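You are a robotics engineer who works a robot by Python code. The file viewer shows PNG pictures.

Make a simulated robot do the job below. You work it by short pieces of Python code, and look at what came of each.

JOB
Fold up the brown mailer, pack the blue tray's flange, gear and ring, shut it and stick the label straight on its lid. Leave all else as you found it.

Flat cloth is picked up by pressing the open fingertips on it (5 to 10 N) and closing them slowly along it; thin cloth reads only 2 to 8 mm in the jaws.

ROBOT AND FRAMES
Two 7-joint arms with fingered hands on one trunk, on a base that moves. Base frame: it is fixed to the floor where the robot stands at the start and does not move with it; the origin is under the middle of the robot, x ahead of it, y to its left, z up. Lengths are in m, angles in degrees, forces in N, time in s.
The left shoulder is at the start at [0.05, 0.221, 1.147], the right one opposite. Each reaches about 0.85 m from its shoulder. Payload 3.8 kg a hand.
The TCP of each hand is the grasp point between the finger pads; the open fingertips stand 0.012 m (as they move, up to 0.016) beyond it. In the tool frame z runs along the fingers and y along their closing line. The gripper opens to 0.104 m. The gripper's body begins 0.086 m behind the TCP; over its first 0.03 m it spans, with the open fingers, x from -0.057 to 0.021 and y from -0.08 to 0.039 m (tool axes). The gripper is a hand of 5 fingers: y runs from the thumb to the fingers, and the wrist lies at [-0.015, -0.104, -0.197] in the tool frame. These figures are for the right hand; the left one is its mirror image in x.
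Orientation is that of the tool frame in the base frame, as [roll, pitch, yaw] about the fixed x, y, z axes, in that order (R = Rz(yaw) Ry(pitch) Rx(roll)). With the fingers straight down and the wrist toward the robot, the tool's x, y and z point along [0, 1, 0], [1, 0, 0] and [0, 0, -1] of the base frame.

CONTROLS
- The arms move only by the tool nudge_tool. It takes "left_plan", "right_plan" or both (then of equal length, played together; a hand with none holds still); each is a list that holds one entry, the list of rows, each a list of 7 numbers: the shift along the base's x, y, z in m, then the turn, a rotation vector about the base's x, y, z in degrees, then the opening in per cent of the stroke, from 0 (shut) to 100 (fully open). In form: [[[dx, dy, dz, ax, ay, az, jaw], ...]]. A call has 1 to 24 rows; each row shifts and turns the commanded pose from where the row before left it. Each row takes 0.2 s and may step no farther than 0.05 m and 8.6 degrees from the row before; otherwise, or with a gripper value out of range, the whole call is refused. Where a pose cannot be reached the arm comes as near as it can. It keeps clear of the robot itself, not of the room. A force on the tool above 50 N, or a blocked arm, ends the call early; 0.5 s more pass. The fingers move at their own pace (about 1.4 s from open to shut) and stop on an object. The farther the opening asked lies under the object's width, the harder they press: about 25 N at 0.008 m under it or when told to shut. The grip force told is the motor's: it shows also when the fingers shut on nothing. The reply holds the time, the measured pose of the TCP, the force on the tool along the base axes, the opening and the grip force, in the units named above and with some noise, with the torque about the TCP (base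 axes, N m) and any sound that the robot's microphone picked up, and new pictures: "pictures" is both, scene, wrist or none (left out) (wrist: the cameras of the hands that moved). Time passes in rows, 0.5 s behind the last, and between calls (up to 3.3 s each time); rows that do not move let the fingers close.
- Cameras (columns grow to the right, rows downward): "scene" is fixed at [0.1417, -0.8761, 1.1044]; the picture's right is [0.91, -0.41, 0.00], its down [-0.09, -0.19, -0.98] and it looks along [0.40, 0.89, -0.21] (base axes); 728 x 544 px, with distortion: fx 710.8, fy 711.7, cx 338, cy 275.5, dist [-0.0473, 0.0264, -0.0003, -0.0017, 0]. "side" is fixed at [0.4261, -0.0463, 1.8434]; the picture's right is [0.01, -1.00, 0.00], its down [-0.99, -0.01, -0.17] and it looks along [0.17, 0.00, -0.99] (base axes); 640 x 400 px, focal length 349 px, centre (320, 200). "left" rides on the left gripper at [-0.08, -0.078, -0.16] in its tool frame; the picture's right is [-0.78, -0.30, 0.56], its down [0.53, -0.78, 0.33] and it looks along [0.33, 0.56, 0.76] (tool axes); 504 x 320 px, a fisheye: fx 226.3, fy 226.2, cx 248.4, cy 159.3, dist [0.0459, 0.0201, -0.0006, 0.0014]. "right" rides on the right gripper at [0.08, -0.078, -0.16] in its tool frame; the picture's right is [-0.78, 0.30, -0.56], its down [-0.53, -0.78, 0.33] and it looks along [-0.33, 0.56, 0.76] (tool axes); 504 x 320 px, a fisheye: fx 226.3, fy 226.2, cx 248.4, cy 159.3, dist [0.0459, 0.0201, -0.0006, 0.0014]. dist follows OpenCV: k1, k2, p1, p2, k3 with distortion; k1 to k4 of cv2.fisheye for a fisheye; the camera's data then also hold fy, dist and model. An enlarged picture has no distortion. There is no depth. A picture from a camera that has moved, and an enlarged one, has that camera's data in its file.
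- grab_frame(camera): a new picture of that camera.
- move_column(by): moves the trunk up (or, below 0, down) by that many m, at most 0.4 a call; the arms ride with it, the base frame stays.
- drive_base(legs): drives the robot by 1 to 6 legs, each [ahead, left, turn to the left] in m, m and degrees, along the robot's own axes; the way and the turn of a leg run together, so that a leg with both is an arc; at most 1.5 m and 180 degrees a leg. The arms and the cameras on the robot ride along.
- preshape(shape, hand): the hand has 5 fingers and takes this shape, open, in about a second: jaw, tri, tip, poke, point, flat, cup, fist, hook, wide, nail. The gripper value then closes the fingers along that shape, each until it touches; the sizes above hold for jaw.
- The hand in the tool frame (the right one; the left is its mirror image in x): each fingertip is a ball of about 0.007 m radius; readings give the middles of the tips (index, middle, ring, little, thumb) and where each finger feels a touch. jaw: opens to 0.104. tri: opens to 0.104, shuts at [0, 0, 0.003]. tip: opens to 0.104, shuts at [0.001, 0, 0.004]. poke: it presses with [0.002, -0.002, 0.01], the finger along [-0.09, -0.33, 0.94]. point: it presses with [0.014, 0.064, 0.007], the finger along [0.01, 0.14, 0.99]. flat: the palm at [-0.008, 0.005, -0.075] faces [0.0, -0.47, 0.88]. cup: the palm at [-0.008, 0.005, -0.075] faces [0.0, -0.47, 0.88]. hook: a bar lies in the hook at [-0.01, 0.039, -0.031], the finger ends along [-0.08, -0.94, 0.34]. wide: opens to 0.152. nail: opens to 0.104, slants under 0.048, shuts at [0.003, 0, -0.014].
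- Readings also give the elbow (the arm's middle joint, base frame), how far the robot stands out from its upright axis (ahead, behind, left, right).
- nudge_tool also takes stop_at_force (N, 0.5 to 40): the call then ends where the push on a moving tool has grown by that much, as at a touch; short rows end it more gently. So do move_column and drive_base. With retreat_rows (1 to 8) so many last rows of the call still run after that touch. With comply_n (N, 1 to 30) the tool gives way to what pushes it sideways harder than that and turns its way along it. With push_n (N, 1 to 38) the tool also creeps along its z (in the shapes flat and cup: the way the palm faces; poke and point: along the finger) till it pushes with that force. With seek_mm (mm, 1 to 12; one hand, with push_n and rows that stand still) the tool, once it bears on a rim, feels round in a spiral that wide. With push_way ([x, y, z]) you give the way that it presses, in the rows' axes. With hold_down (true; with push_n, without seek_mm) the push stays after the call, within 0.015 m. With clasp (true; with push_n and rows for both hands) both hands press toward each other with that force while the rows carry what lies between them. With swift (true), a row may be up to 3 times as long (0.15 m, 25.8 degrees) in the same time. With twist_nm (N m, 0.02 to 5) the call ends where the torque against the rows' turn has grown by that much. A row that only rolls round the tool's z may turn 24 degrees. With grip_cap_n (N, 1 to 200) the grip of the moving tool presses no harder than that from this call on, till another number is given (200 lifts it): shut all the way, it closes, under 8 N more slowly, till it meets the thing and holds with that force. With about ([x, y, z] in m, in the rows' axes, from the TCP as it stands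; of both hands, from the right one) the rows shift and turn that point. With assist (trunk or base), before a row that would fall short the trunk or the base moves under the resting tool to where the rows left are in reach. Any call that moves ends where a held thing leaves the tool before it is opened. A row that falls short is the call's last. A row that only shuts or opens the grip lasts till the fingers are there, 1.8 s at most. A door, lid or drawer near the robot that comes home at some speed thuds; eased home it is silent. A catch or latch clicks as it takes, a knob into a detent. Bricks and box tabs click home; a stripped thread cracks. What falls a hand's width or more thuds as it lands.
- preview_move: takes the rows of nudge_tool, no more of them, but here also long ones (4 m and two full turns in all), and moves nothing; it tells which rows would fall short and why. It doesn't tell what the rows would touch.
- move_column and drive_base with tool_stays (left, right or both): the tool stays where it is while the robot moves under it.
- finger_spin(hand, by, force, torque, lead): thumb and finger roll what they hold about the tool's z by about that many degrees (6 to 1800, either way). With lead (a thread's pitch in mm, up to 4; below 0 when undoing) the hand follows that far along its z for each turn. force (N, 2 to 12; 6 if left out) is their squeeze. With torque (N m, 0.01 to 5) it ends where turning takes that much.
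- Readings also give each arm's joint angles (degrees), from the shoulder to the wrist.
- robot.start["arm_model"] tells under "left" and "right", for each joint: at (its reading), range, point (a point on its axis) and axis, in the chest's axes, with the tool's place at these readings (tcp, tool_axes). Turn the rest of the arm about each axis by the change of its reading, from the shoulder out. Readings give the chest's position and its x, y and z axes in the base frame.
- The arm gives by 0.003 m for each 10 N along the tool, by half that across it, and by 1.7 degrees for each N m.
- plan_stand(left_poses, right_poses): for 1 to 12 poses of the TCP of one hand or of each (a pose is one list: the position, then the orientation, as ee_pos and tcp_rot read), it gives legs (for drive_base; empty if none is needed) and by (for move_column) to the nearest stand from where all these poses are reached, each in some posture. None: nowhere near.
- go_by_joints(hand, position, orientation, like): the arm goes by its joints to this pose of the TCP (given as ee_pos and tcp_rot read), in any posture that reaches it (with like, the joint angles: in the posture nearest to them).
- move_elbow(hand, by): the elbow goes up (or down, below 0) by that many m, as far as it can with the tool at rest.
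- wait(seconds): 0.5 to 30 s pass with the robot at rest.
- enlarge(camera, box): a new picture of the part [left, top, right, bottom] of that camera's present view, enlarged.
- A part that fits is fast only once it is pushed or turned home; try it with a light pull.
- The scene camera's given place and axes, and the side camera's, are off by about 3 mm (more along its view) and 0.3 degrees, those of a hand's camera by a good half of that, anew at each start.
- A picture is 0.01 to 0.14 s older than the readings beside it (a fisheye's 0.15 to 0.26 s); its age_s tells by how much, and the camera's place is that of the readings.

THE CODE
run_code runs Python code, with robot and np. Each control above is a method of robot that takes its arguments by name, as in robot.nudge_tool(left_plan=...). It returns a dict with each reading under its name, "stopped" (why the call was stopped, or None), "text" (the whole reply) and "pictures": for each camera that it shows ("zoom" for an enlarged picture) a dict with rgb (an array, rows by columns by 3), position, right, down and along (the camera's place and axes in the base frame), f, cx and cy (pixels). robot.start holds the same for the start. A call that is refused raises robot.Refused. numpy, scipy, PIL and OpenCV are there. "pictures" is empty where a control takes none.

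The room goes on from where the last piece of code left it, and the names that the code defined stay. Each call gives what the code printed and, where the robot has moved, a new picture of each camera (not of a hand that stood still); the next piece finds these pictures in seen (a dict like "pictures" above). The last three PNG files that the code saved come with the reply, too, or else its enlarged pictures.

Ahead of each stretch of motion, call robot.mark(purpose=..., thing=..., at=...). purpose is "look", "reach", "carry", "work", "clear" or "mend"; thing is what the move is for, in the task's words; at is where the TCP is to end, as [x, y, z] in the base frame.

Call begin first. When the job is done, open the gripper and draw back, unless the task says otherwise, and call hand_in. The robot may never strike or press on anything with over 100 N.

Request:
begin()

```text
The code runs in /workdir/runs/start0.
time: 0.0
left_ee_pos: [0.4882, 0.1419, 1.0495]
left_tcp_rot: [-180.0, 0.0, 90.1]
left_contact_force: [0.5, -0.2, -0.5]
left_wrist_torque: [-0.02, 0.0, 0.04]
left_grip_width: 0.1037
left_grasp_force: 0.0
left_shape: jaw
left_fingertips: [[-0.0056, 0.0574, 0.0027], [0.0112, 0.0591, 0.0031], [0.0282, 0.06, -0.0004], [0.0429, 0.0573, -0.0188], [-0.0002, -0.0586, 0.0016]]
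left_joint angles: [61.7, 31.9, -30.7, 122.2, 39.9, -115.1, 45.7]
left_elbow: [0.2711, 0.3617, 1.0164]
right_ee_pos: [0.4211, -0.2278, 1.0719]
right_tcp_rot: [-180.0, 0.0, 90.0]
right_contact_force: [1.1, 0.2, -0.1]
right_wrist_torque: [0.01, 0.0, 0.01]
right_grip_width: 0.1036
right_grasp_force: 0.2
right_shape: jaw
right_fingertips: [[0.0054, 0.0579, 0.0033], [-0.0107, 0.0592, 0.0043], [-0.0279, 0.059, 0.0002], [-0.0431, 0.0572, -0.0189], [0.0003, -0.0599, 0.0021]]
right_joint angles: [53.8, 52.6, -14.3, 135.2, 60.2, -113.1, 46.7]
right_elbow: [0.2026, -0.451, 1.0375]
trunk travel left (down, up): [-0.225, 0.231]
robot x, y, heading: [0.0002, -0.0043, -0.2]
stands out: [0.563, 0.324, 0.436, 0.528]
chest position: [0.0115, -0.0001, 1.1528]
chest axes: [[0.99, 0.0, -0.1411], [0.0, 1.0, 0.0], [0.1411, 0.0, 0.99]]
at 0 s; pictures: scene, right, left, side
```

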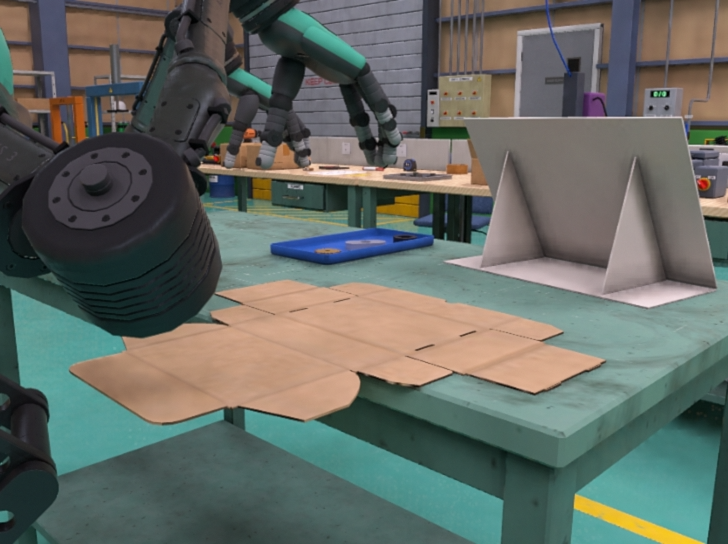

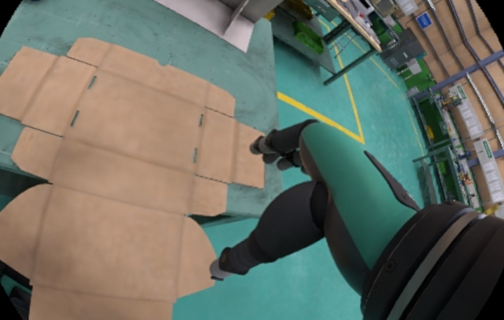

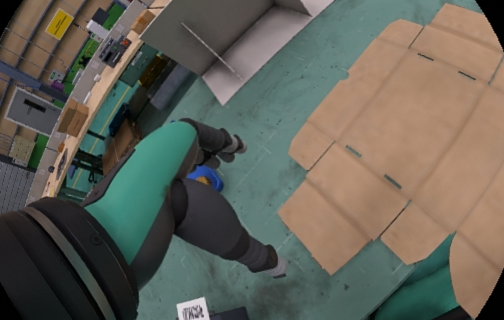

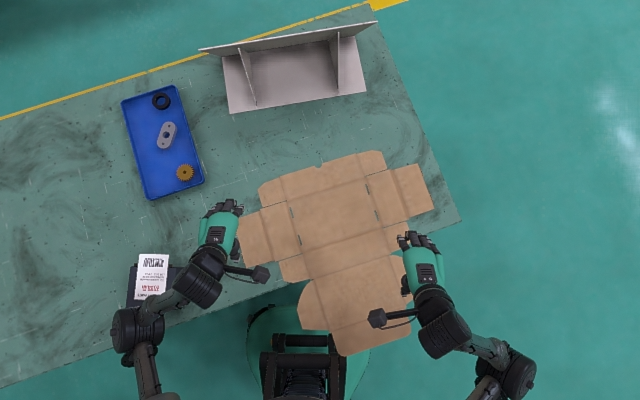

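```python
import pprint
print(robot.start.keys())
for k,v in robot.start.items():
    if k not in ('pictures','text'): print(k, v)
for c,p in robot.start['pictures'].items():
    print(c,{k:(v if k!='rgb' else v.shape) for k,v in p.items()})
z=robot.enlarge(camera='side',box=[220,130,460,370])
print({k:(v if k!='rgb' else v.shape) for k,v in z['pictures']['zoom'].items()})
z2=robot.enlarge(camera='side',box=[100,70,240,210])
z3=robot.enlarge(camera='side',box=[100,230,200,330])
```

```text
dict_keys(['stopped', 'text', 'time', 'left_ee_pos', 'left_tcp_rot', 'left_contact_force', 'left_wrist_torque', 'left_grip_width', 'left_grasp_force', 'left_shape', 'left_fingertips', 'left_joint angles', 'left_elbow', 'right_ee_pos', 'right_tcp_rot', 'right_contact_force', 'right_wrist_torque', 'right_grip_width', 'right_grasp_force', 'right_shape', 'right_fingertips', 'right_joint angles', 'right_elbow', 'trunk travel left (down, up)', 'robot x, y, heading', 'stands out', 'chest position', 'chest axes', 'pictures', 'arm_model'])
stopped None
time 0.0
left_ee_pos [0.4882, 0.1419, 1.0495]
left_tcp_rot [-180.0, 0.0, 90.1]
left_contact_force [0.5, -0.2, -0.5]
left_wrist_torque [-0.02, 0.0, 0.04]
left_grip_width 0.1037
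left_grasp_force 0.0
left_shape jaw
left_fingertips [[-0.0056, 0.0574, 0.0027], [0.0112, 0.0591, 0.0031], [0.0282, 0.06, -0.0004], [0.0429, 0.0573, -0.0188], [-0.0002, -0.0586, 0.0016]]
left_joint angles [61.7, 31.9, -30.7, 122.2, 39.9, -115.1, 45.7]
left_elbow [0.2711, 0.3617, 1.0164]
right_ee_pos [0.4211, -0.2278, 1.0719]
right_tcp_rot [-180.0, 0.0, 90.0]
right_contact_force [1.1, 0.2, -0.1]
right_wrist_torque [0.01, 0.0, 0.01]
right_grip_width 0.1036
right_grasp_force 0.2
right_shape jaw
right_fingertips [[0.0054, 0.0579, 0.0033], [-0.0107, 0.0592, 0.0043], [-0.0279, 0.059, 0.0002], [-0.0431, 0.0572, -0.0189], [0.0003, -0.0599, 0.0021]]
right_joint angles [53.8, 52.6, -14.3, 135.2, 60.2, -113.1, 46.7]
right_elbow [0.2026, -0.451, 1.0375]
trunk travel left (down, up) [-0.225, 0.231]
robot x, y, heading [0.0002, -0.0043, -0.2]
stands out [0.563, 0.324, 0.436, 0.528]
chest position [0.0115, -0.0001, 1.1528]
chest axes [[0.99, 0.0, -0.1411], [0.0, 1.0, 0.0], [0.1411, 0.0, 0.99]]
arm_model {'left': {'at': [61.69, 31.86, -30.69, 122.23, 39.87, -115.07, 45.71], 'range': [[-66.0, 170.0], [-23.0, 147.0], [-147.0, 147.0], [2.0, 144.0], [-164.0, 164.0], [-115.0, 115.0], [-172.0, 172.0]], 'point': [[0.0397, 0.1521, 0.0002], [0.0397, 0.2211, 0.0002], [0.1052, 0.2674, -0.0351], [0.2771, 0.3624, -0.0987], [0.3214, 0.3008, -0.0205], [0.3541, 0.1562, 0.1462], [0.3931, 0.1562, 0.1073]], 'axis': [[0.0, -1.0, 0.0], [0.4741, 0.0, 0.8805], [-0.7478, -0.5278, 0.4027], [0.1577, -0.7304, -0.6646], [-0.1467, 0.6482, -0.7472], [-0.5051, -0.6985, -0.5069], [-0.7082, -0.0002, 0.706]], 'slides': [False, False, False, False, False, False, False], 'tcp': [0.4853, 0.1412, -0.0344], 'tool_axes': [[-0.0004, 1.0, -0.0001], [0.9901, 0.0004, 0.1407], [0.1407, 0.0, -0.9901]]}, 'right': {'at': [53.81, 52.6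, -14.35, 135.15, 60.2, -113.1, 46.68], 'range': [[-66.0, 170.0], [-23.0, 147.0], [-147.0, 147.0], [2.0, 144.0], [-164.0, 164.0], [-115.0, 115.0], [-172.0, 172.0]], 'point': [[0.0397, -0.1521, 0.0002], [0.0397, -0.2211, 0.0002], [0.0826, -0.2907, -0.0312], [0.2045, -0.4486, -0.0848], [0.2476, -0.3918, -0.0023], [0.2851, -0.2425, 0.1591], [0.324, -0.2425, 0.1202]], 'axis': [[0.0, -1.0, 0.0], [-0.5903, 0.0, -0.8072], [0.4902, -0.7944, -0.3585], [-0.4749, -0.5884, 0.6544], [0.1678, 0.6694, 0.7237], [0.5136, -0.686, 0.5154], [0.7081, -0.0004, -0.7061]], 'slides': [False, False, False, False, False, False, False], 'tcp': [0.4162, -0.2276, -0.0215], 'tool_axes': [[0.0001, 1.0, -0.0004], [0.9901, -0.0001, 0.1406], [0.1406, -0.0004, -0.9901]]}}
scene {'position': array([ 0.1417, -0.8761,  1.1044]), 'right': array([ 0.9109, -0.4126,  0.    ]), 'down': array([-0.0874, -0.1929, -0.9773]), 'along': array([ 0.4033,  0.8902, -0.2117]), 'f': 710.8, 'cx': 338.0, 'cy': 275.5, 'fy': 711.7, 'dist': array([-0.0473,  0.0264, -0.0003, -0.0017,  0.    ]), 'model': 'radial', 'age_s': 0.046, 'rgb': (544, 728, 3)}
right {'position': array([ 0.3429, -0.1471,  1.2322]), 'right': array([ 0.2966, -0.7751,  0.5578]), 'down': array([-0.7771, -0.5354, -0.3308]), 'along': array([ 0.555 , -0.3354, -0.7612]), 'f': 226.3, 'cx': 248.4, 'cy': 159.3, 'fy': 226.2, 'dist': array([ 0.0459,  0.0201, -0.0006,  0.0014]), 'model': 'fisheye', 'age_s': 0.24, 'rgb': (320, 504, 3)}
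left {'position': array([0.4098, 0.0607, 1.2091]), 'right': array([-0.2967, -0.776 , -0.5565]), 'down': array([-0.7768,  0.535 , -0.332 ]), 'along': array([ 0.5554,  0.3339, -0.7617]), 'f': 226.3, 'cx': 248.4, 'cy': 159.3, 'fy': 226.2, 'dist': array([ 0.0459,  0.0201, -0.0006,  0.0014]), 'model': 'fisheye', 'age_s': 0.226, 'rgb': (320, 504, 3)}
side {'position': array([ 0.4261, -0.0463,  1.8434]), 'right': array([ 0.012 , -0.9999,  0.    ]), 'down': array([-0.9857, -0.0118, -0.1684]), 'along': array([ 0.1683,  0.002 , -0.9857]), 'f': 349.3, 'cx': 320.0, 'cy': 200.0, 'age_s': 0.021, 'rgb': (400, 640, 3)}
{'position': array([ 0.4261, -0.0463,  1.8434]), 'right': array([ 0.012 , -0.9999,  0.    ]), 'down': array([-0.9857, -0.0118, -0.1684]), 'along': array([ 0.1683,  0.002 , -0.9857]), 'f': 582.2, 'cx': 286.7, 'cy': 116.7, 'age_s': 0.021, 'rgb': (400, 640, 3)}
at 0 s; pictures: 002_zoom.png, 003_zoom.png, 004_zoom.png
```

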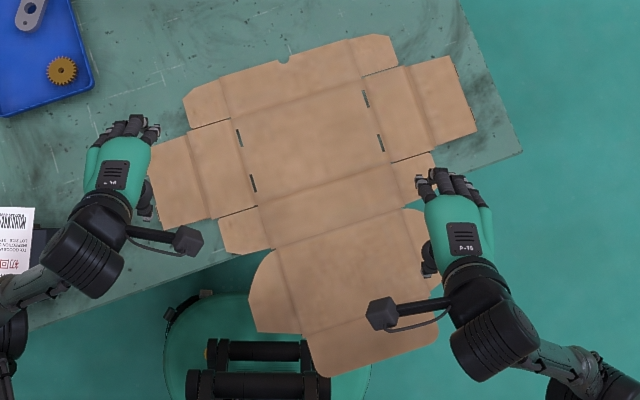

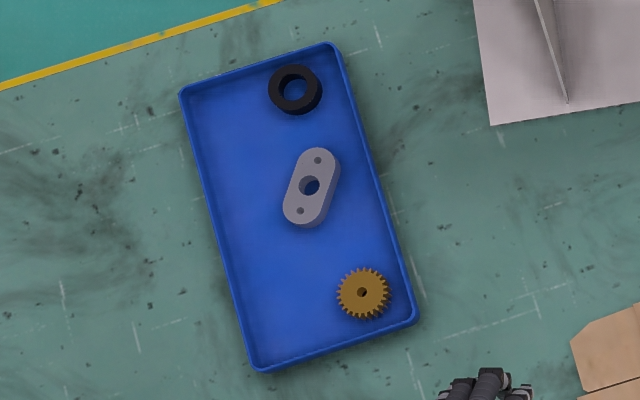

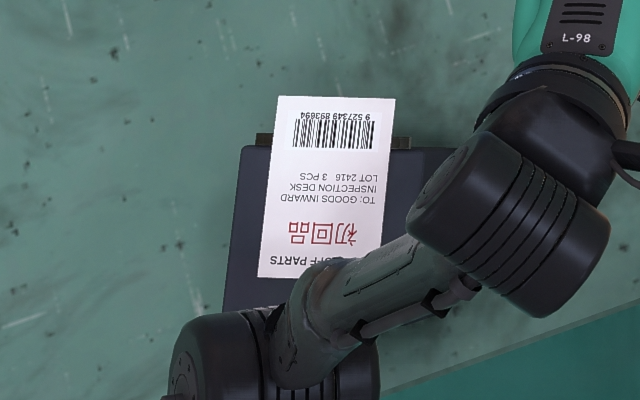

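```python
import cv2, os
from PIL import Image
from scipy.spatial.transform import Rotation as Rot
def save(p,name,scale=1):
    im=Image.fromarray(p['rgb'] if isinstance(p,dict) else p)
    if scale!=1: im=im.resize((int(im.width*scale),int(im.height*scale)),Image.LANCZOS)
    im.save(name)
def ray(p,u,v):
    fx=p['f']; fy=p.get('fy',fx)
    pt=np.array([[[u,v]]],float)
    K=np.array([[fx,0,p['cx']],[0,fy,p['cy']],[0,0,1]])
    if p.get('model')=='fisheye':
        xd=(u-p['cx'])/fx; yd=(v-p['cy'])/fy; rd=np.hypot(xd,yd); th=rd; k=p['dist']
        for i in range(30):
            f=th*(1+k[0]*th**2+k[1]*th**4+k[2]*th**6+k[3]*th**8)-rd
            df=1+3*k[0]*th**2+5*k[1]*th**4+7*k[2]*th**6+9*k[3]*th**8
            th-=f/df
        s=np.sin(th)/max(rd,1e-9)
        d=xd*s*p['right']+yd*s*p['down']+np.cos(th)*p['along']
    else:
        if p.get('model')=='radial':
            x,y=cv2.undistortPoints(pt,K,np.array(p['dist']))[0,0]
        else:
            x=(u-p['cx'])/fx; y=(v-p['cy'])/fy
        d=x*p['right']+y*p['down']+p['along']
    return np.array(p['position']),d/np.linalg.norm(d)
def onz(p,u,v,z):
    o,d=ray(p,u,v); return o+d*(z-o[2])/d[2]
def proj(p,X):
    X=np.atleast_2d(np.array(X,float))-p['position']
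    x=X@p['right'];y=X@p['down'];z=X@p['along']
    fx=p['f']; fy=p.get('fy',fx)
    if p.get('model')=='fisheye':
        r=np.hypot(x,y); th=np.arctan2(r,z); k=p['dist']
        td=th*(1+k[0]*th**2+k[1]*th**4+k[2]*th**6+k[3]*th**8)
        a=td*x/np.maximum(r,1e-9); b=td*y/np.maximum(r,1e-9)
    elif p.get('model')=='radial':
        a=x/z;b=y/z;r2=a*a+b*b;k1,k2,p1,p2,k3=p['dist']
        f=1+k1*r2+k2*r2**2+k3*r2**3
        a,b=a*f+2*p1*a*b+p2*(r2+2*a*a), b*f+p1*(r2+2*b*b)+2*p2*a*b
    else:
        a=x/z;b=y/z
    return np.stack([a*fx+p['cx'],b*fy+p['cy']],1)
def tri(*obs):
    A=np.zeros((3,3));b=np.zeros(3)
    rs=[ray(*o) for o in obs]
    for o,d in rs:
        M=np.eye(3)-np.outer(d,d);A+=M;b+=M@o
    X=np.linalg.solve(A,b)
    return X,[float(np.linalg.norm(np.cross(X-o,d))) for o,d in rs]
def zoom(cam,box):
    return robot.enlarge(camera=cam,box=box)['pictures']['zoom']
np.set_printoptions(precision=4,suppress=True,linewidth=150)
Z={}
Z['s1']=zoom('scene',[50,260,370,440])
Z['s2']=zoom('scene',[330,260,630,440])
Z['s3']=zoom('scene',[255,205,455,285])
for k in Z: print(k,Z[k]['rgb'].shape,Z[k]['f'])
```

```text
s1 (543, 728, 3) 1605.9
s2 (543, 728, 3) 1705.0
s3 (543, 728, 3) 2581.9
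at 0 s; pictures: 005_zoom.png, 006_zoom.png, 007_zoom.png
```

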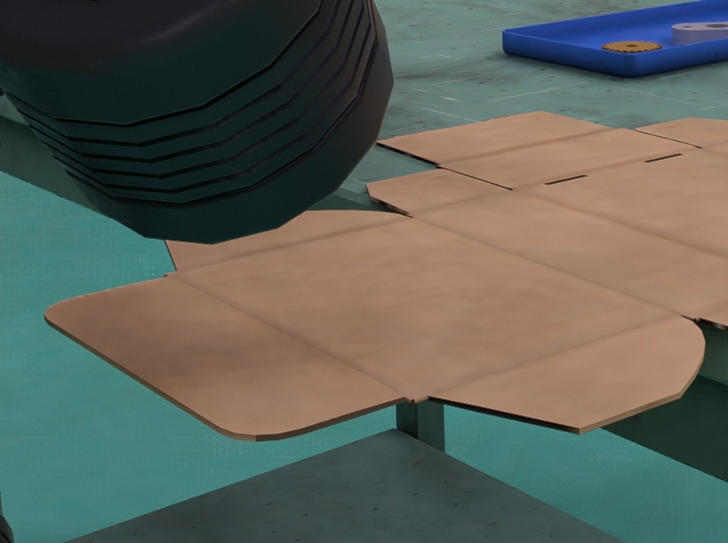

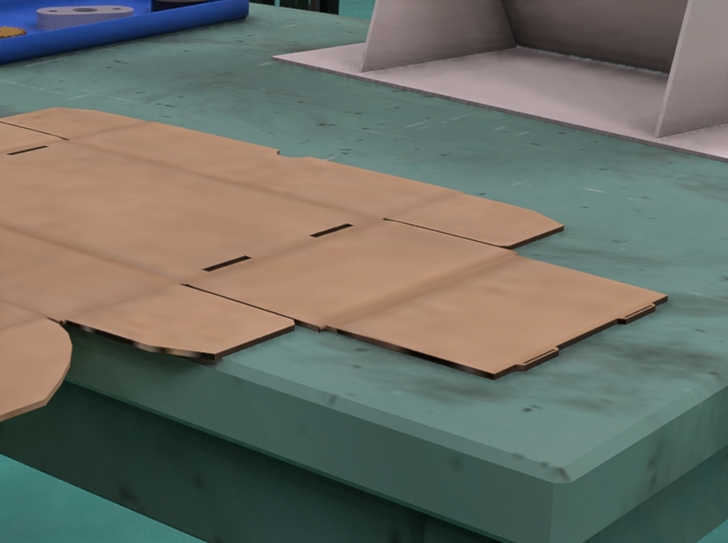

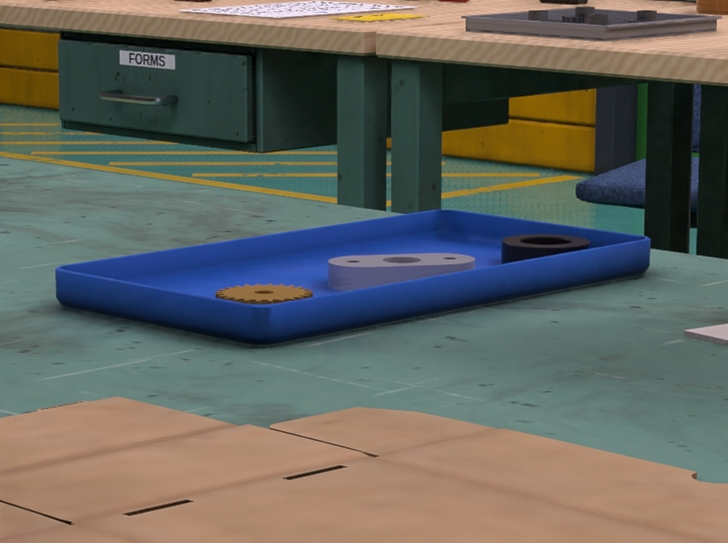

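```python
Z['t1']=zoom('side',[228,160,340,230])
Z['t2']=zoom('side',[330,140,442,210])
Z['t3']=zoom('side',[232,220,344,290])
Z['t4']=zoom('side',[335,195,447,265])
Z['t5']=zoom('side',[280,275,420,362])
for k in ['t1','t2','t3']: save(Z[k],k+'.png',2)
```

```text
at 0 s; pictures: t1.png, t2.png, t3.png
```

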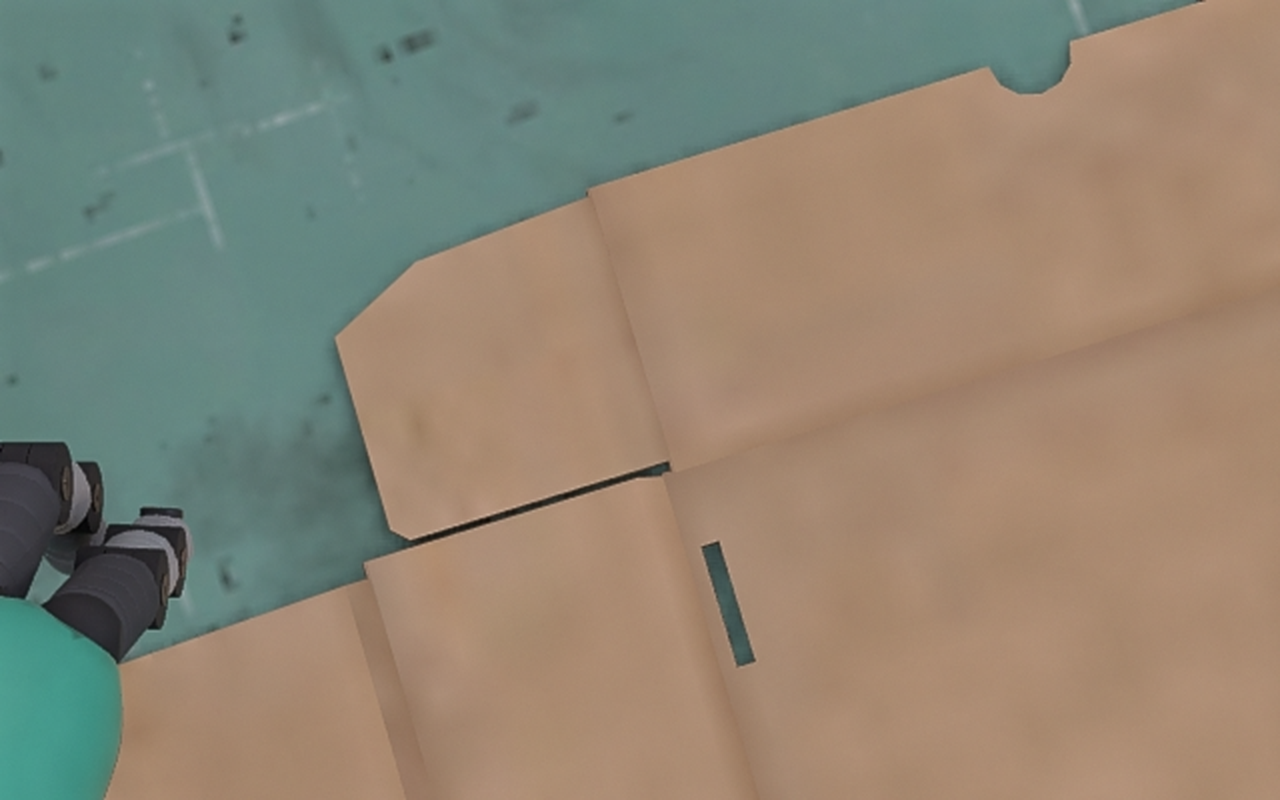

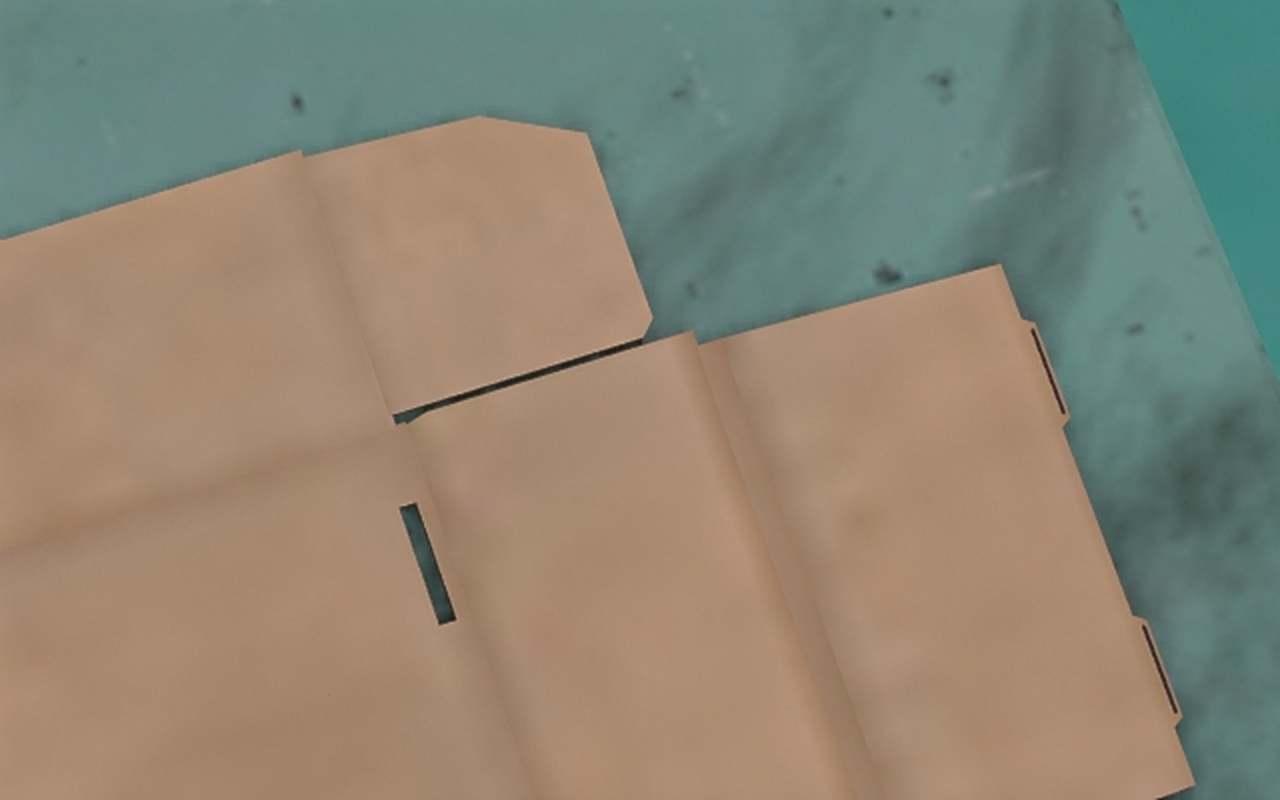

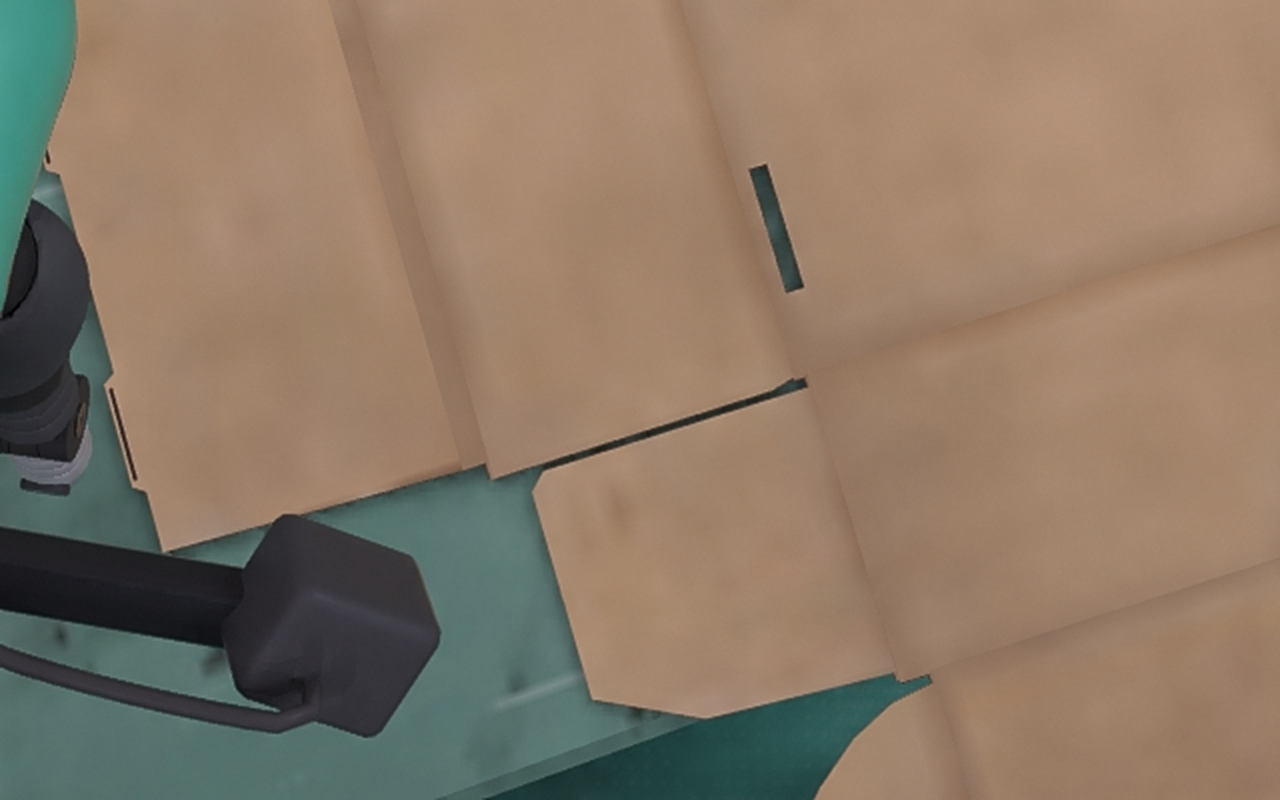

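```python
Z['s4']=zoom('scene',[460,310,620,410])
for k in ['t4','t5']: save(Z[k],k+'.png',2)
save(Z['s4'],'s4.png',1.7)
```

```text
at 0 s; pictures: t4.png, t5.png, s4.png
```

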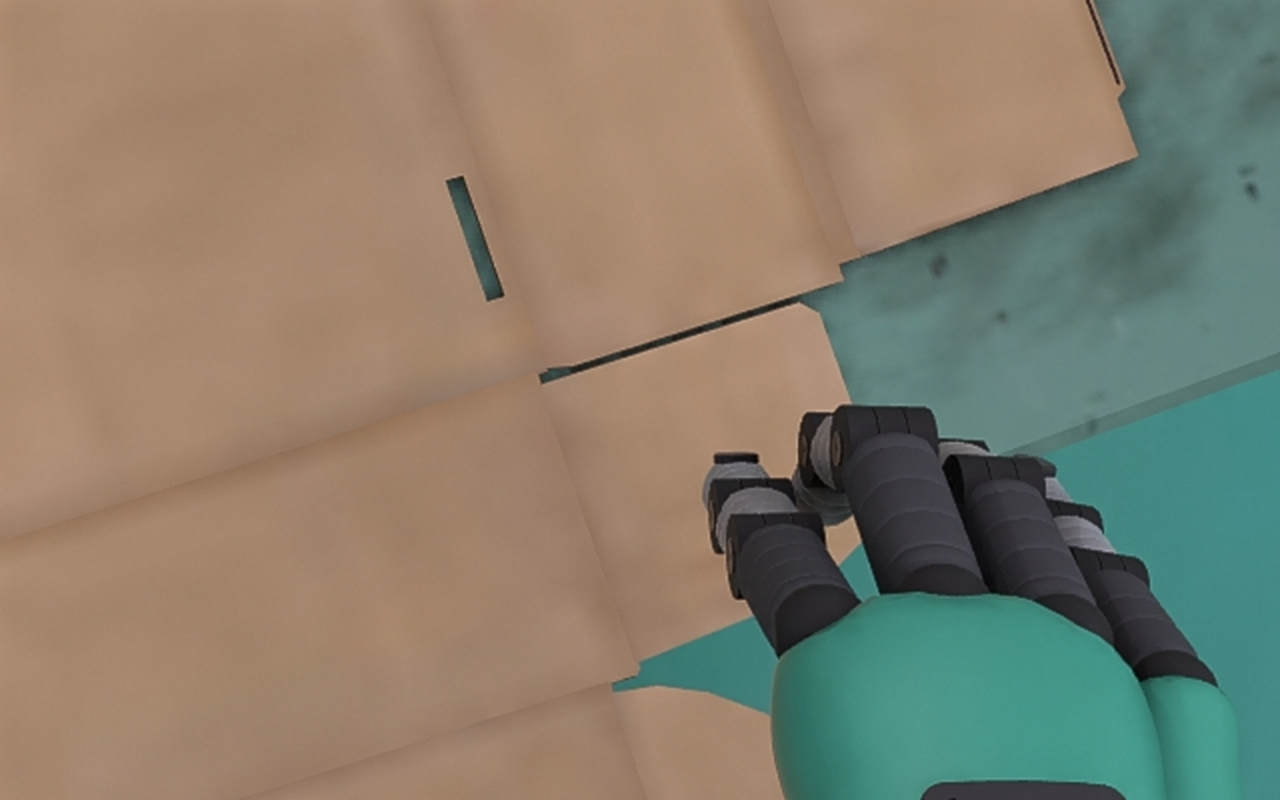

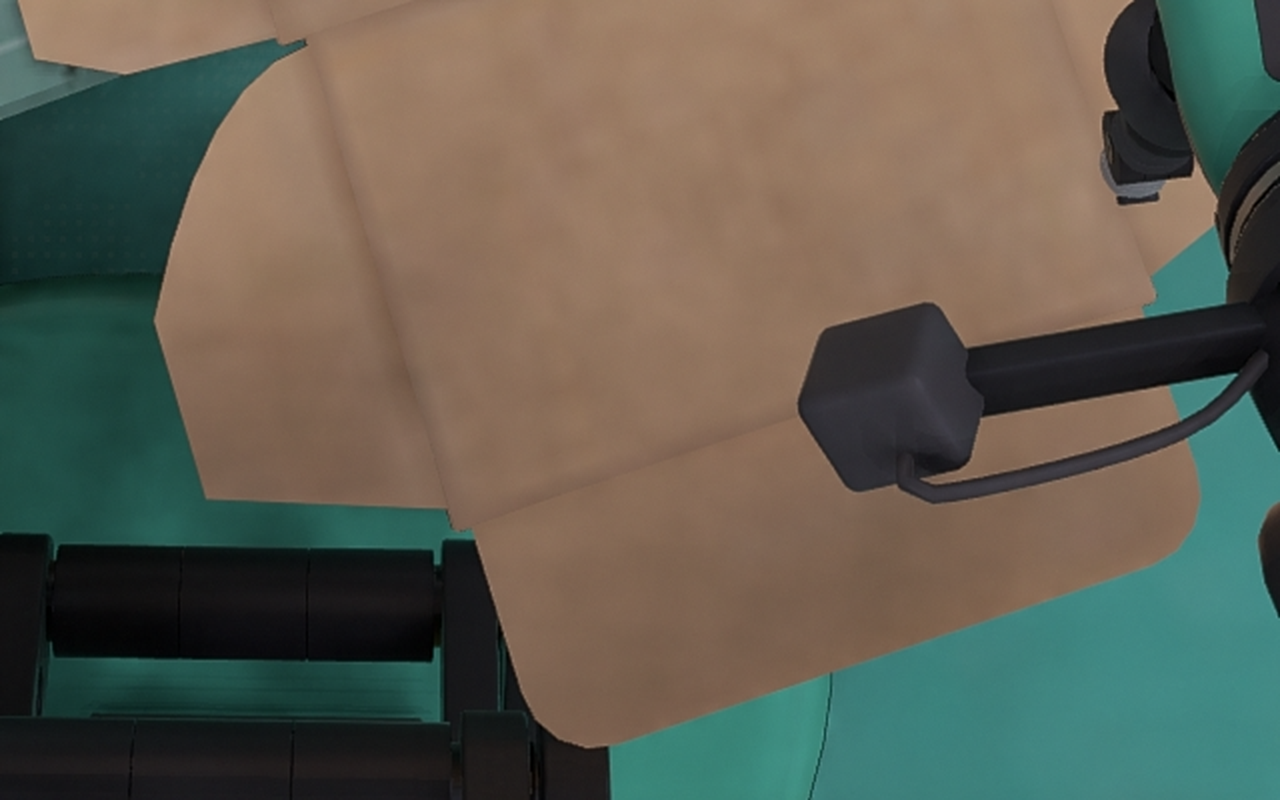

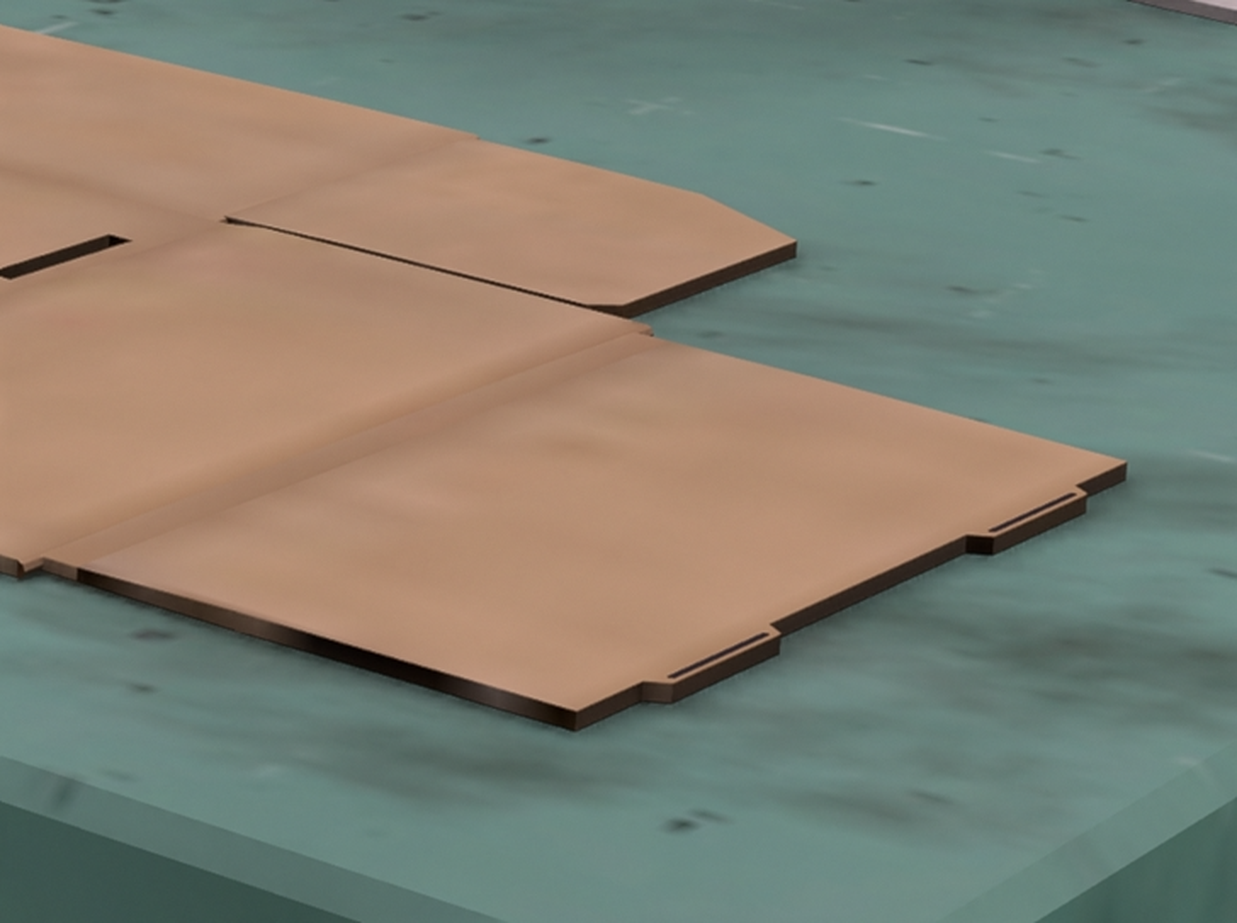

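```python
def o2(k,u,v,s=2): return (Z[k],(u+0.5)/s-0.5,(v+0.5)/s-0.5)
pairs=[(o2('t2',1001,264),o2('s4',1126,463,1.7)),(o2('t2',1195,785),o2('s4',576,711,1.7)),(o2('t2',587,133),o2('s4',796,241,1.7)),(o2('t2',416,503),o2('s4',130,240,1.7)),
(o2('t1',720,541),o2('s3',346,466,1)),(o2('t5',205,498),o2('s1',166,242,1))]
for a,b in pairs: print(tri(a,b))
```

```text
(array([ 0.7096, -0.3297,  0.8512]), [0.0007398031029955535, 0.000739803102995409])
(array([ 0.575 , -0.3736,  0.8516]), [0.0009193917668792527, 0.00091939176687939])
(array([ 0.7435, -0.2241,  0.8509]), [0.0008791266552425113, 0.0008791266552428401])
(array([ 0.6454, -0.1789,  0.8509]), [0.0010297435800584915, 0.0010297435800583326])
(array([0.5744, 0.0384, 0.8505]), [0.0011553274629406125, 0.0011553274629405518])
(array([ 0.2419, -0.001 ,  0.845 ]), [0.003313538396259025, 0.0033135383962590247])
at 0 s; pictures: none, as the robot has not moved
```

```python
ZT=0.851
P={
'slotFL_a':('t1',711,543),'slotFL_b':('t1',746,663),'slotFR_a':('t2',408,505),'slotFR_b':('t2',447,622),
'slotBL_a':('t3',758,167),'slotBL_b':('t3',795,290),'slotBR_a':('t4',455,178),'slotBR_b':('t4',495,298),
'slot_in':('t1',720,541),'slot_out':('t1',702,546),
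'frontTopL':('t1',588,189),'frontTopR':('t2',301,151),'notchL':('t1',989,68),'notchR':('t1',1071,41),'notchB':('t1',1037,94),
'earFL1':('t1',416,262),'earFL2':('t1',336,338),'earFL3':('t1',390,530),'earFL4':('t1',410,540),'earFL5':('t1',668,462),'earFL0':('t1',589,197),
'floorFL':('t1',664,474),'outerFL':('t1',365,563),'spineFL':('t1',369,577),'spineFL2':('t1',348,584),
'floorFR':('t2',408,423),'earFR5':('t2',393,415),'outerFR':('t2',692,331),'spineFR':('t2',698,345),'spineFR2':('t2',722,339),'innerFR':('t2',1001,264),'innerBR':('t2',1195,785),
'tabR1':('t2',1035,322),'tabR2':('t2',1070,418),'tabR3':('t2',1146,620),'tabR4':('t2',1181,716),'earFR2':('t2',587,133),
'floorBL':('t3',793,378),'outerBL':('t3',492,479),'spineBL':('t3',486,464),'spineBL2':('t3',461,470),'innerBL':('t3',164,551),'earBL5':('t3',807,386),'earBL3':('t3',533,491),'earBL2':('t3',593,699),'earBL1':('t3',705,718),'earBL0':('t3',894,673),'backTopL':('t3',899,682),'lidBL':('t3',931,677),
'backTopR':('t4',639,673),'lidBR':('t4',612,683),'floorBR':('t4',548,367),'outerBR':('t4',843,279),
'flapL1':('t5',245,90),'flapL1b':('t5',190,185),'flapL2':('t5',155,320),'flapL3':('t5',205,498),'flapL4':('t5',446,509),'lidFL':('t5',453,530),'tuck0':('t5',472,527),'tuck1':('t5',527,708),'tuck2':('t5',600,748),'tuck3':('t5',1160,562),'tuck4':('t5',1198,480),'lidFR':('t5',1156,299),
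'tableE1':('t3',440,799),'tableE2':('t4',1279,353),'tableE1b':('t3',485,799),'tableS':('t2',1279,395)}
W={k:onz(*o2(*v),ZT) for k,v in P.items()}
sl=lambda n:(W['slot'+n+'_a']+W['slot'+n+'_b'])/2
C0=(sl('FL')+sl('FR')+sl('BL')+sl('BR'))/4
v=(sl('FL')-sl('FR')+sl('BL')-sl('BR')); v/=np.linalg.norm(v)
TH0=np.arctan2(-v[0],v[1]); print(C0,np.degrees(TH0))
R0=Rot.from_euler('z',TH0).as_matrix()
for k in W: print(k, np.round((R0.T@(W[k]-C0))[:2]*1000,1))
```

```text
[ 0.5546 -0.085   0.851 ] 18.14375330334498
slotFL_a [ 56.5 114.2]
slotFL_b [ 24.8 114.5]
slotFR_a [  56.4 -114.6]
slotFR_b [  24.8 -114.3]
slotBL_a [-24.8 114.5]
slotBL_b [-56.5 114.6]
slotBR_a [ -24.8 -114.7]
slotBR_b [ -56.4 -114.4]
slot_in [ 56.3 111.9]
slot_out [ 56.5 116.6]
frontTopL [153.4 118. ]
frontTopR [ 153.2 -118.2]
notchL [153.1  10.9]
notchR [153.6 -11.3]
notchB [142.9   1.2]
earFL1 [148.2 165.1]
earFL2 [135.4 189.8]
earFL3 [ 83.9 190.2]
earFL4 [ 79.9 186.1]
earFL5 [ 79.5 118.6]
earFL0 [151.3 118.3]
floorFL [ 76.9 120.5]
outerFL [ 77.7 198.5]
spineFL [ 74.  198.5]
spineFL2 [ 73.9 204. ]
floorFR [  76.6 -121.4]
earFR5 [  79.8 -118.4]
outerFR [  77.7 -198.6]
spineFR [  73.8 -198.8]
spineFR2 [  73.4 -205.2]
innerFR [  70.6 -280.2]
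innerBR [ -71. -280.]
tabR1 [  53.6 -283.2]
tabR2 [  27.2 -282.9]
tabR3 [ -27.8 -283.1]
tabR4 [ -53.5 -282.8]
earFR2 [ 135.6 -190.2]
floorBL [-76.9 121.3]
outerBL [-78.2 198.7]
spineBL [-74.3 199.1]
spineBL2 [-73.8 205.4]
innerBL [-70.8 279.9]
earBL5 [-79.8 118.6]
earBL3 [-84. 190.]
earBL2 [-136.  190.]
earBL1 [-148.5  165.4]
earBL0 [-152.   118.6]
backTopL [-154.4  118. ]
lidBL [-155.6  110.3]
backTopR [-154.5 -117.9]
lidBR [-154.8 -110.7]
floorBR [ -76.6 -121.3]
outerBR [ -77.9 -198.8]
flapL1 [-163.9  132.2]
flapL1b [-185.6  156.2]
flapL2 [-219.9  177.6]
flapL3 [-273.   178.2]
flapL4 [-297.4  110.9]
lidFL [-303.7  110.8]
tuck0 [-304.5  105.1]
tuck1 [-357.6  105.2]
tuck2 [-374.5   88.2]
tuck3 [-374.9  -85.8]
tuck4 [-356.5 -104.5]
lidFR [-304.  -110.2]
tableE1 [-147.5  232. ]
tableE2 [-127.9 -296.1]
tableE1b [-150.8  221.6]
tableS [  16.9 -336. ]
at 0 s; pictures: none, as the robot has not moved
```

```python
Z['h1']=zoom('scene',[215,0,435,180])
Z['h2']=zoom('right',[190,100,400,300])
Z['h3']=zoom('side',[190,10,390,130])
save(Z['h1'],'h1.png',1.7);save(Z['h2'],'h2.png',2);save(Z['h3'],'h3.png',1.5)
```

```text
at 0 s; pictures: h1.png, h2.png, h3.png
```

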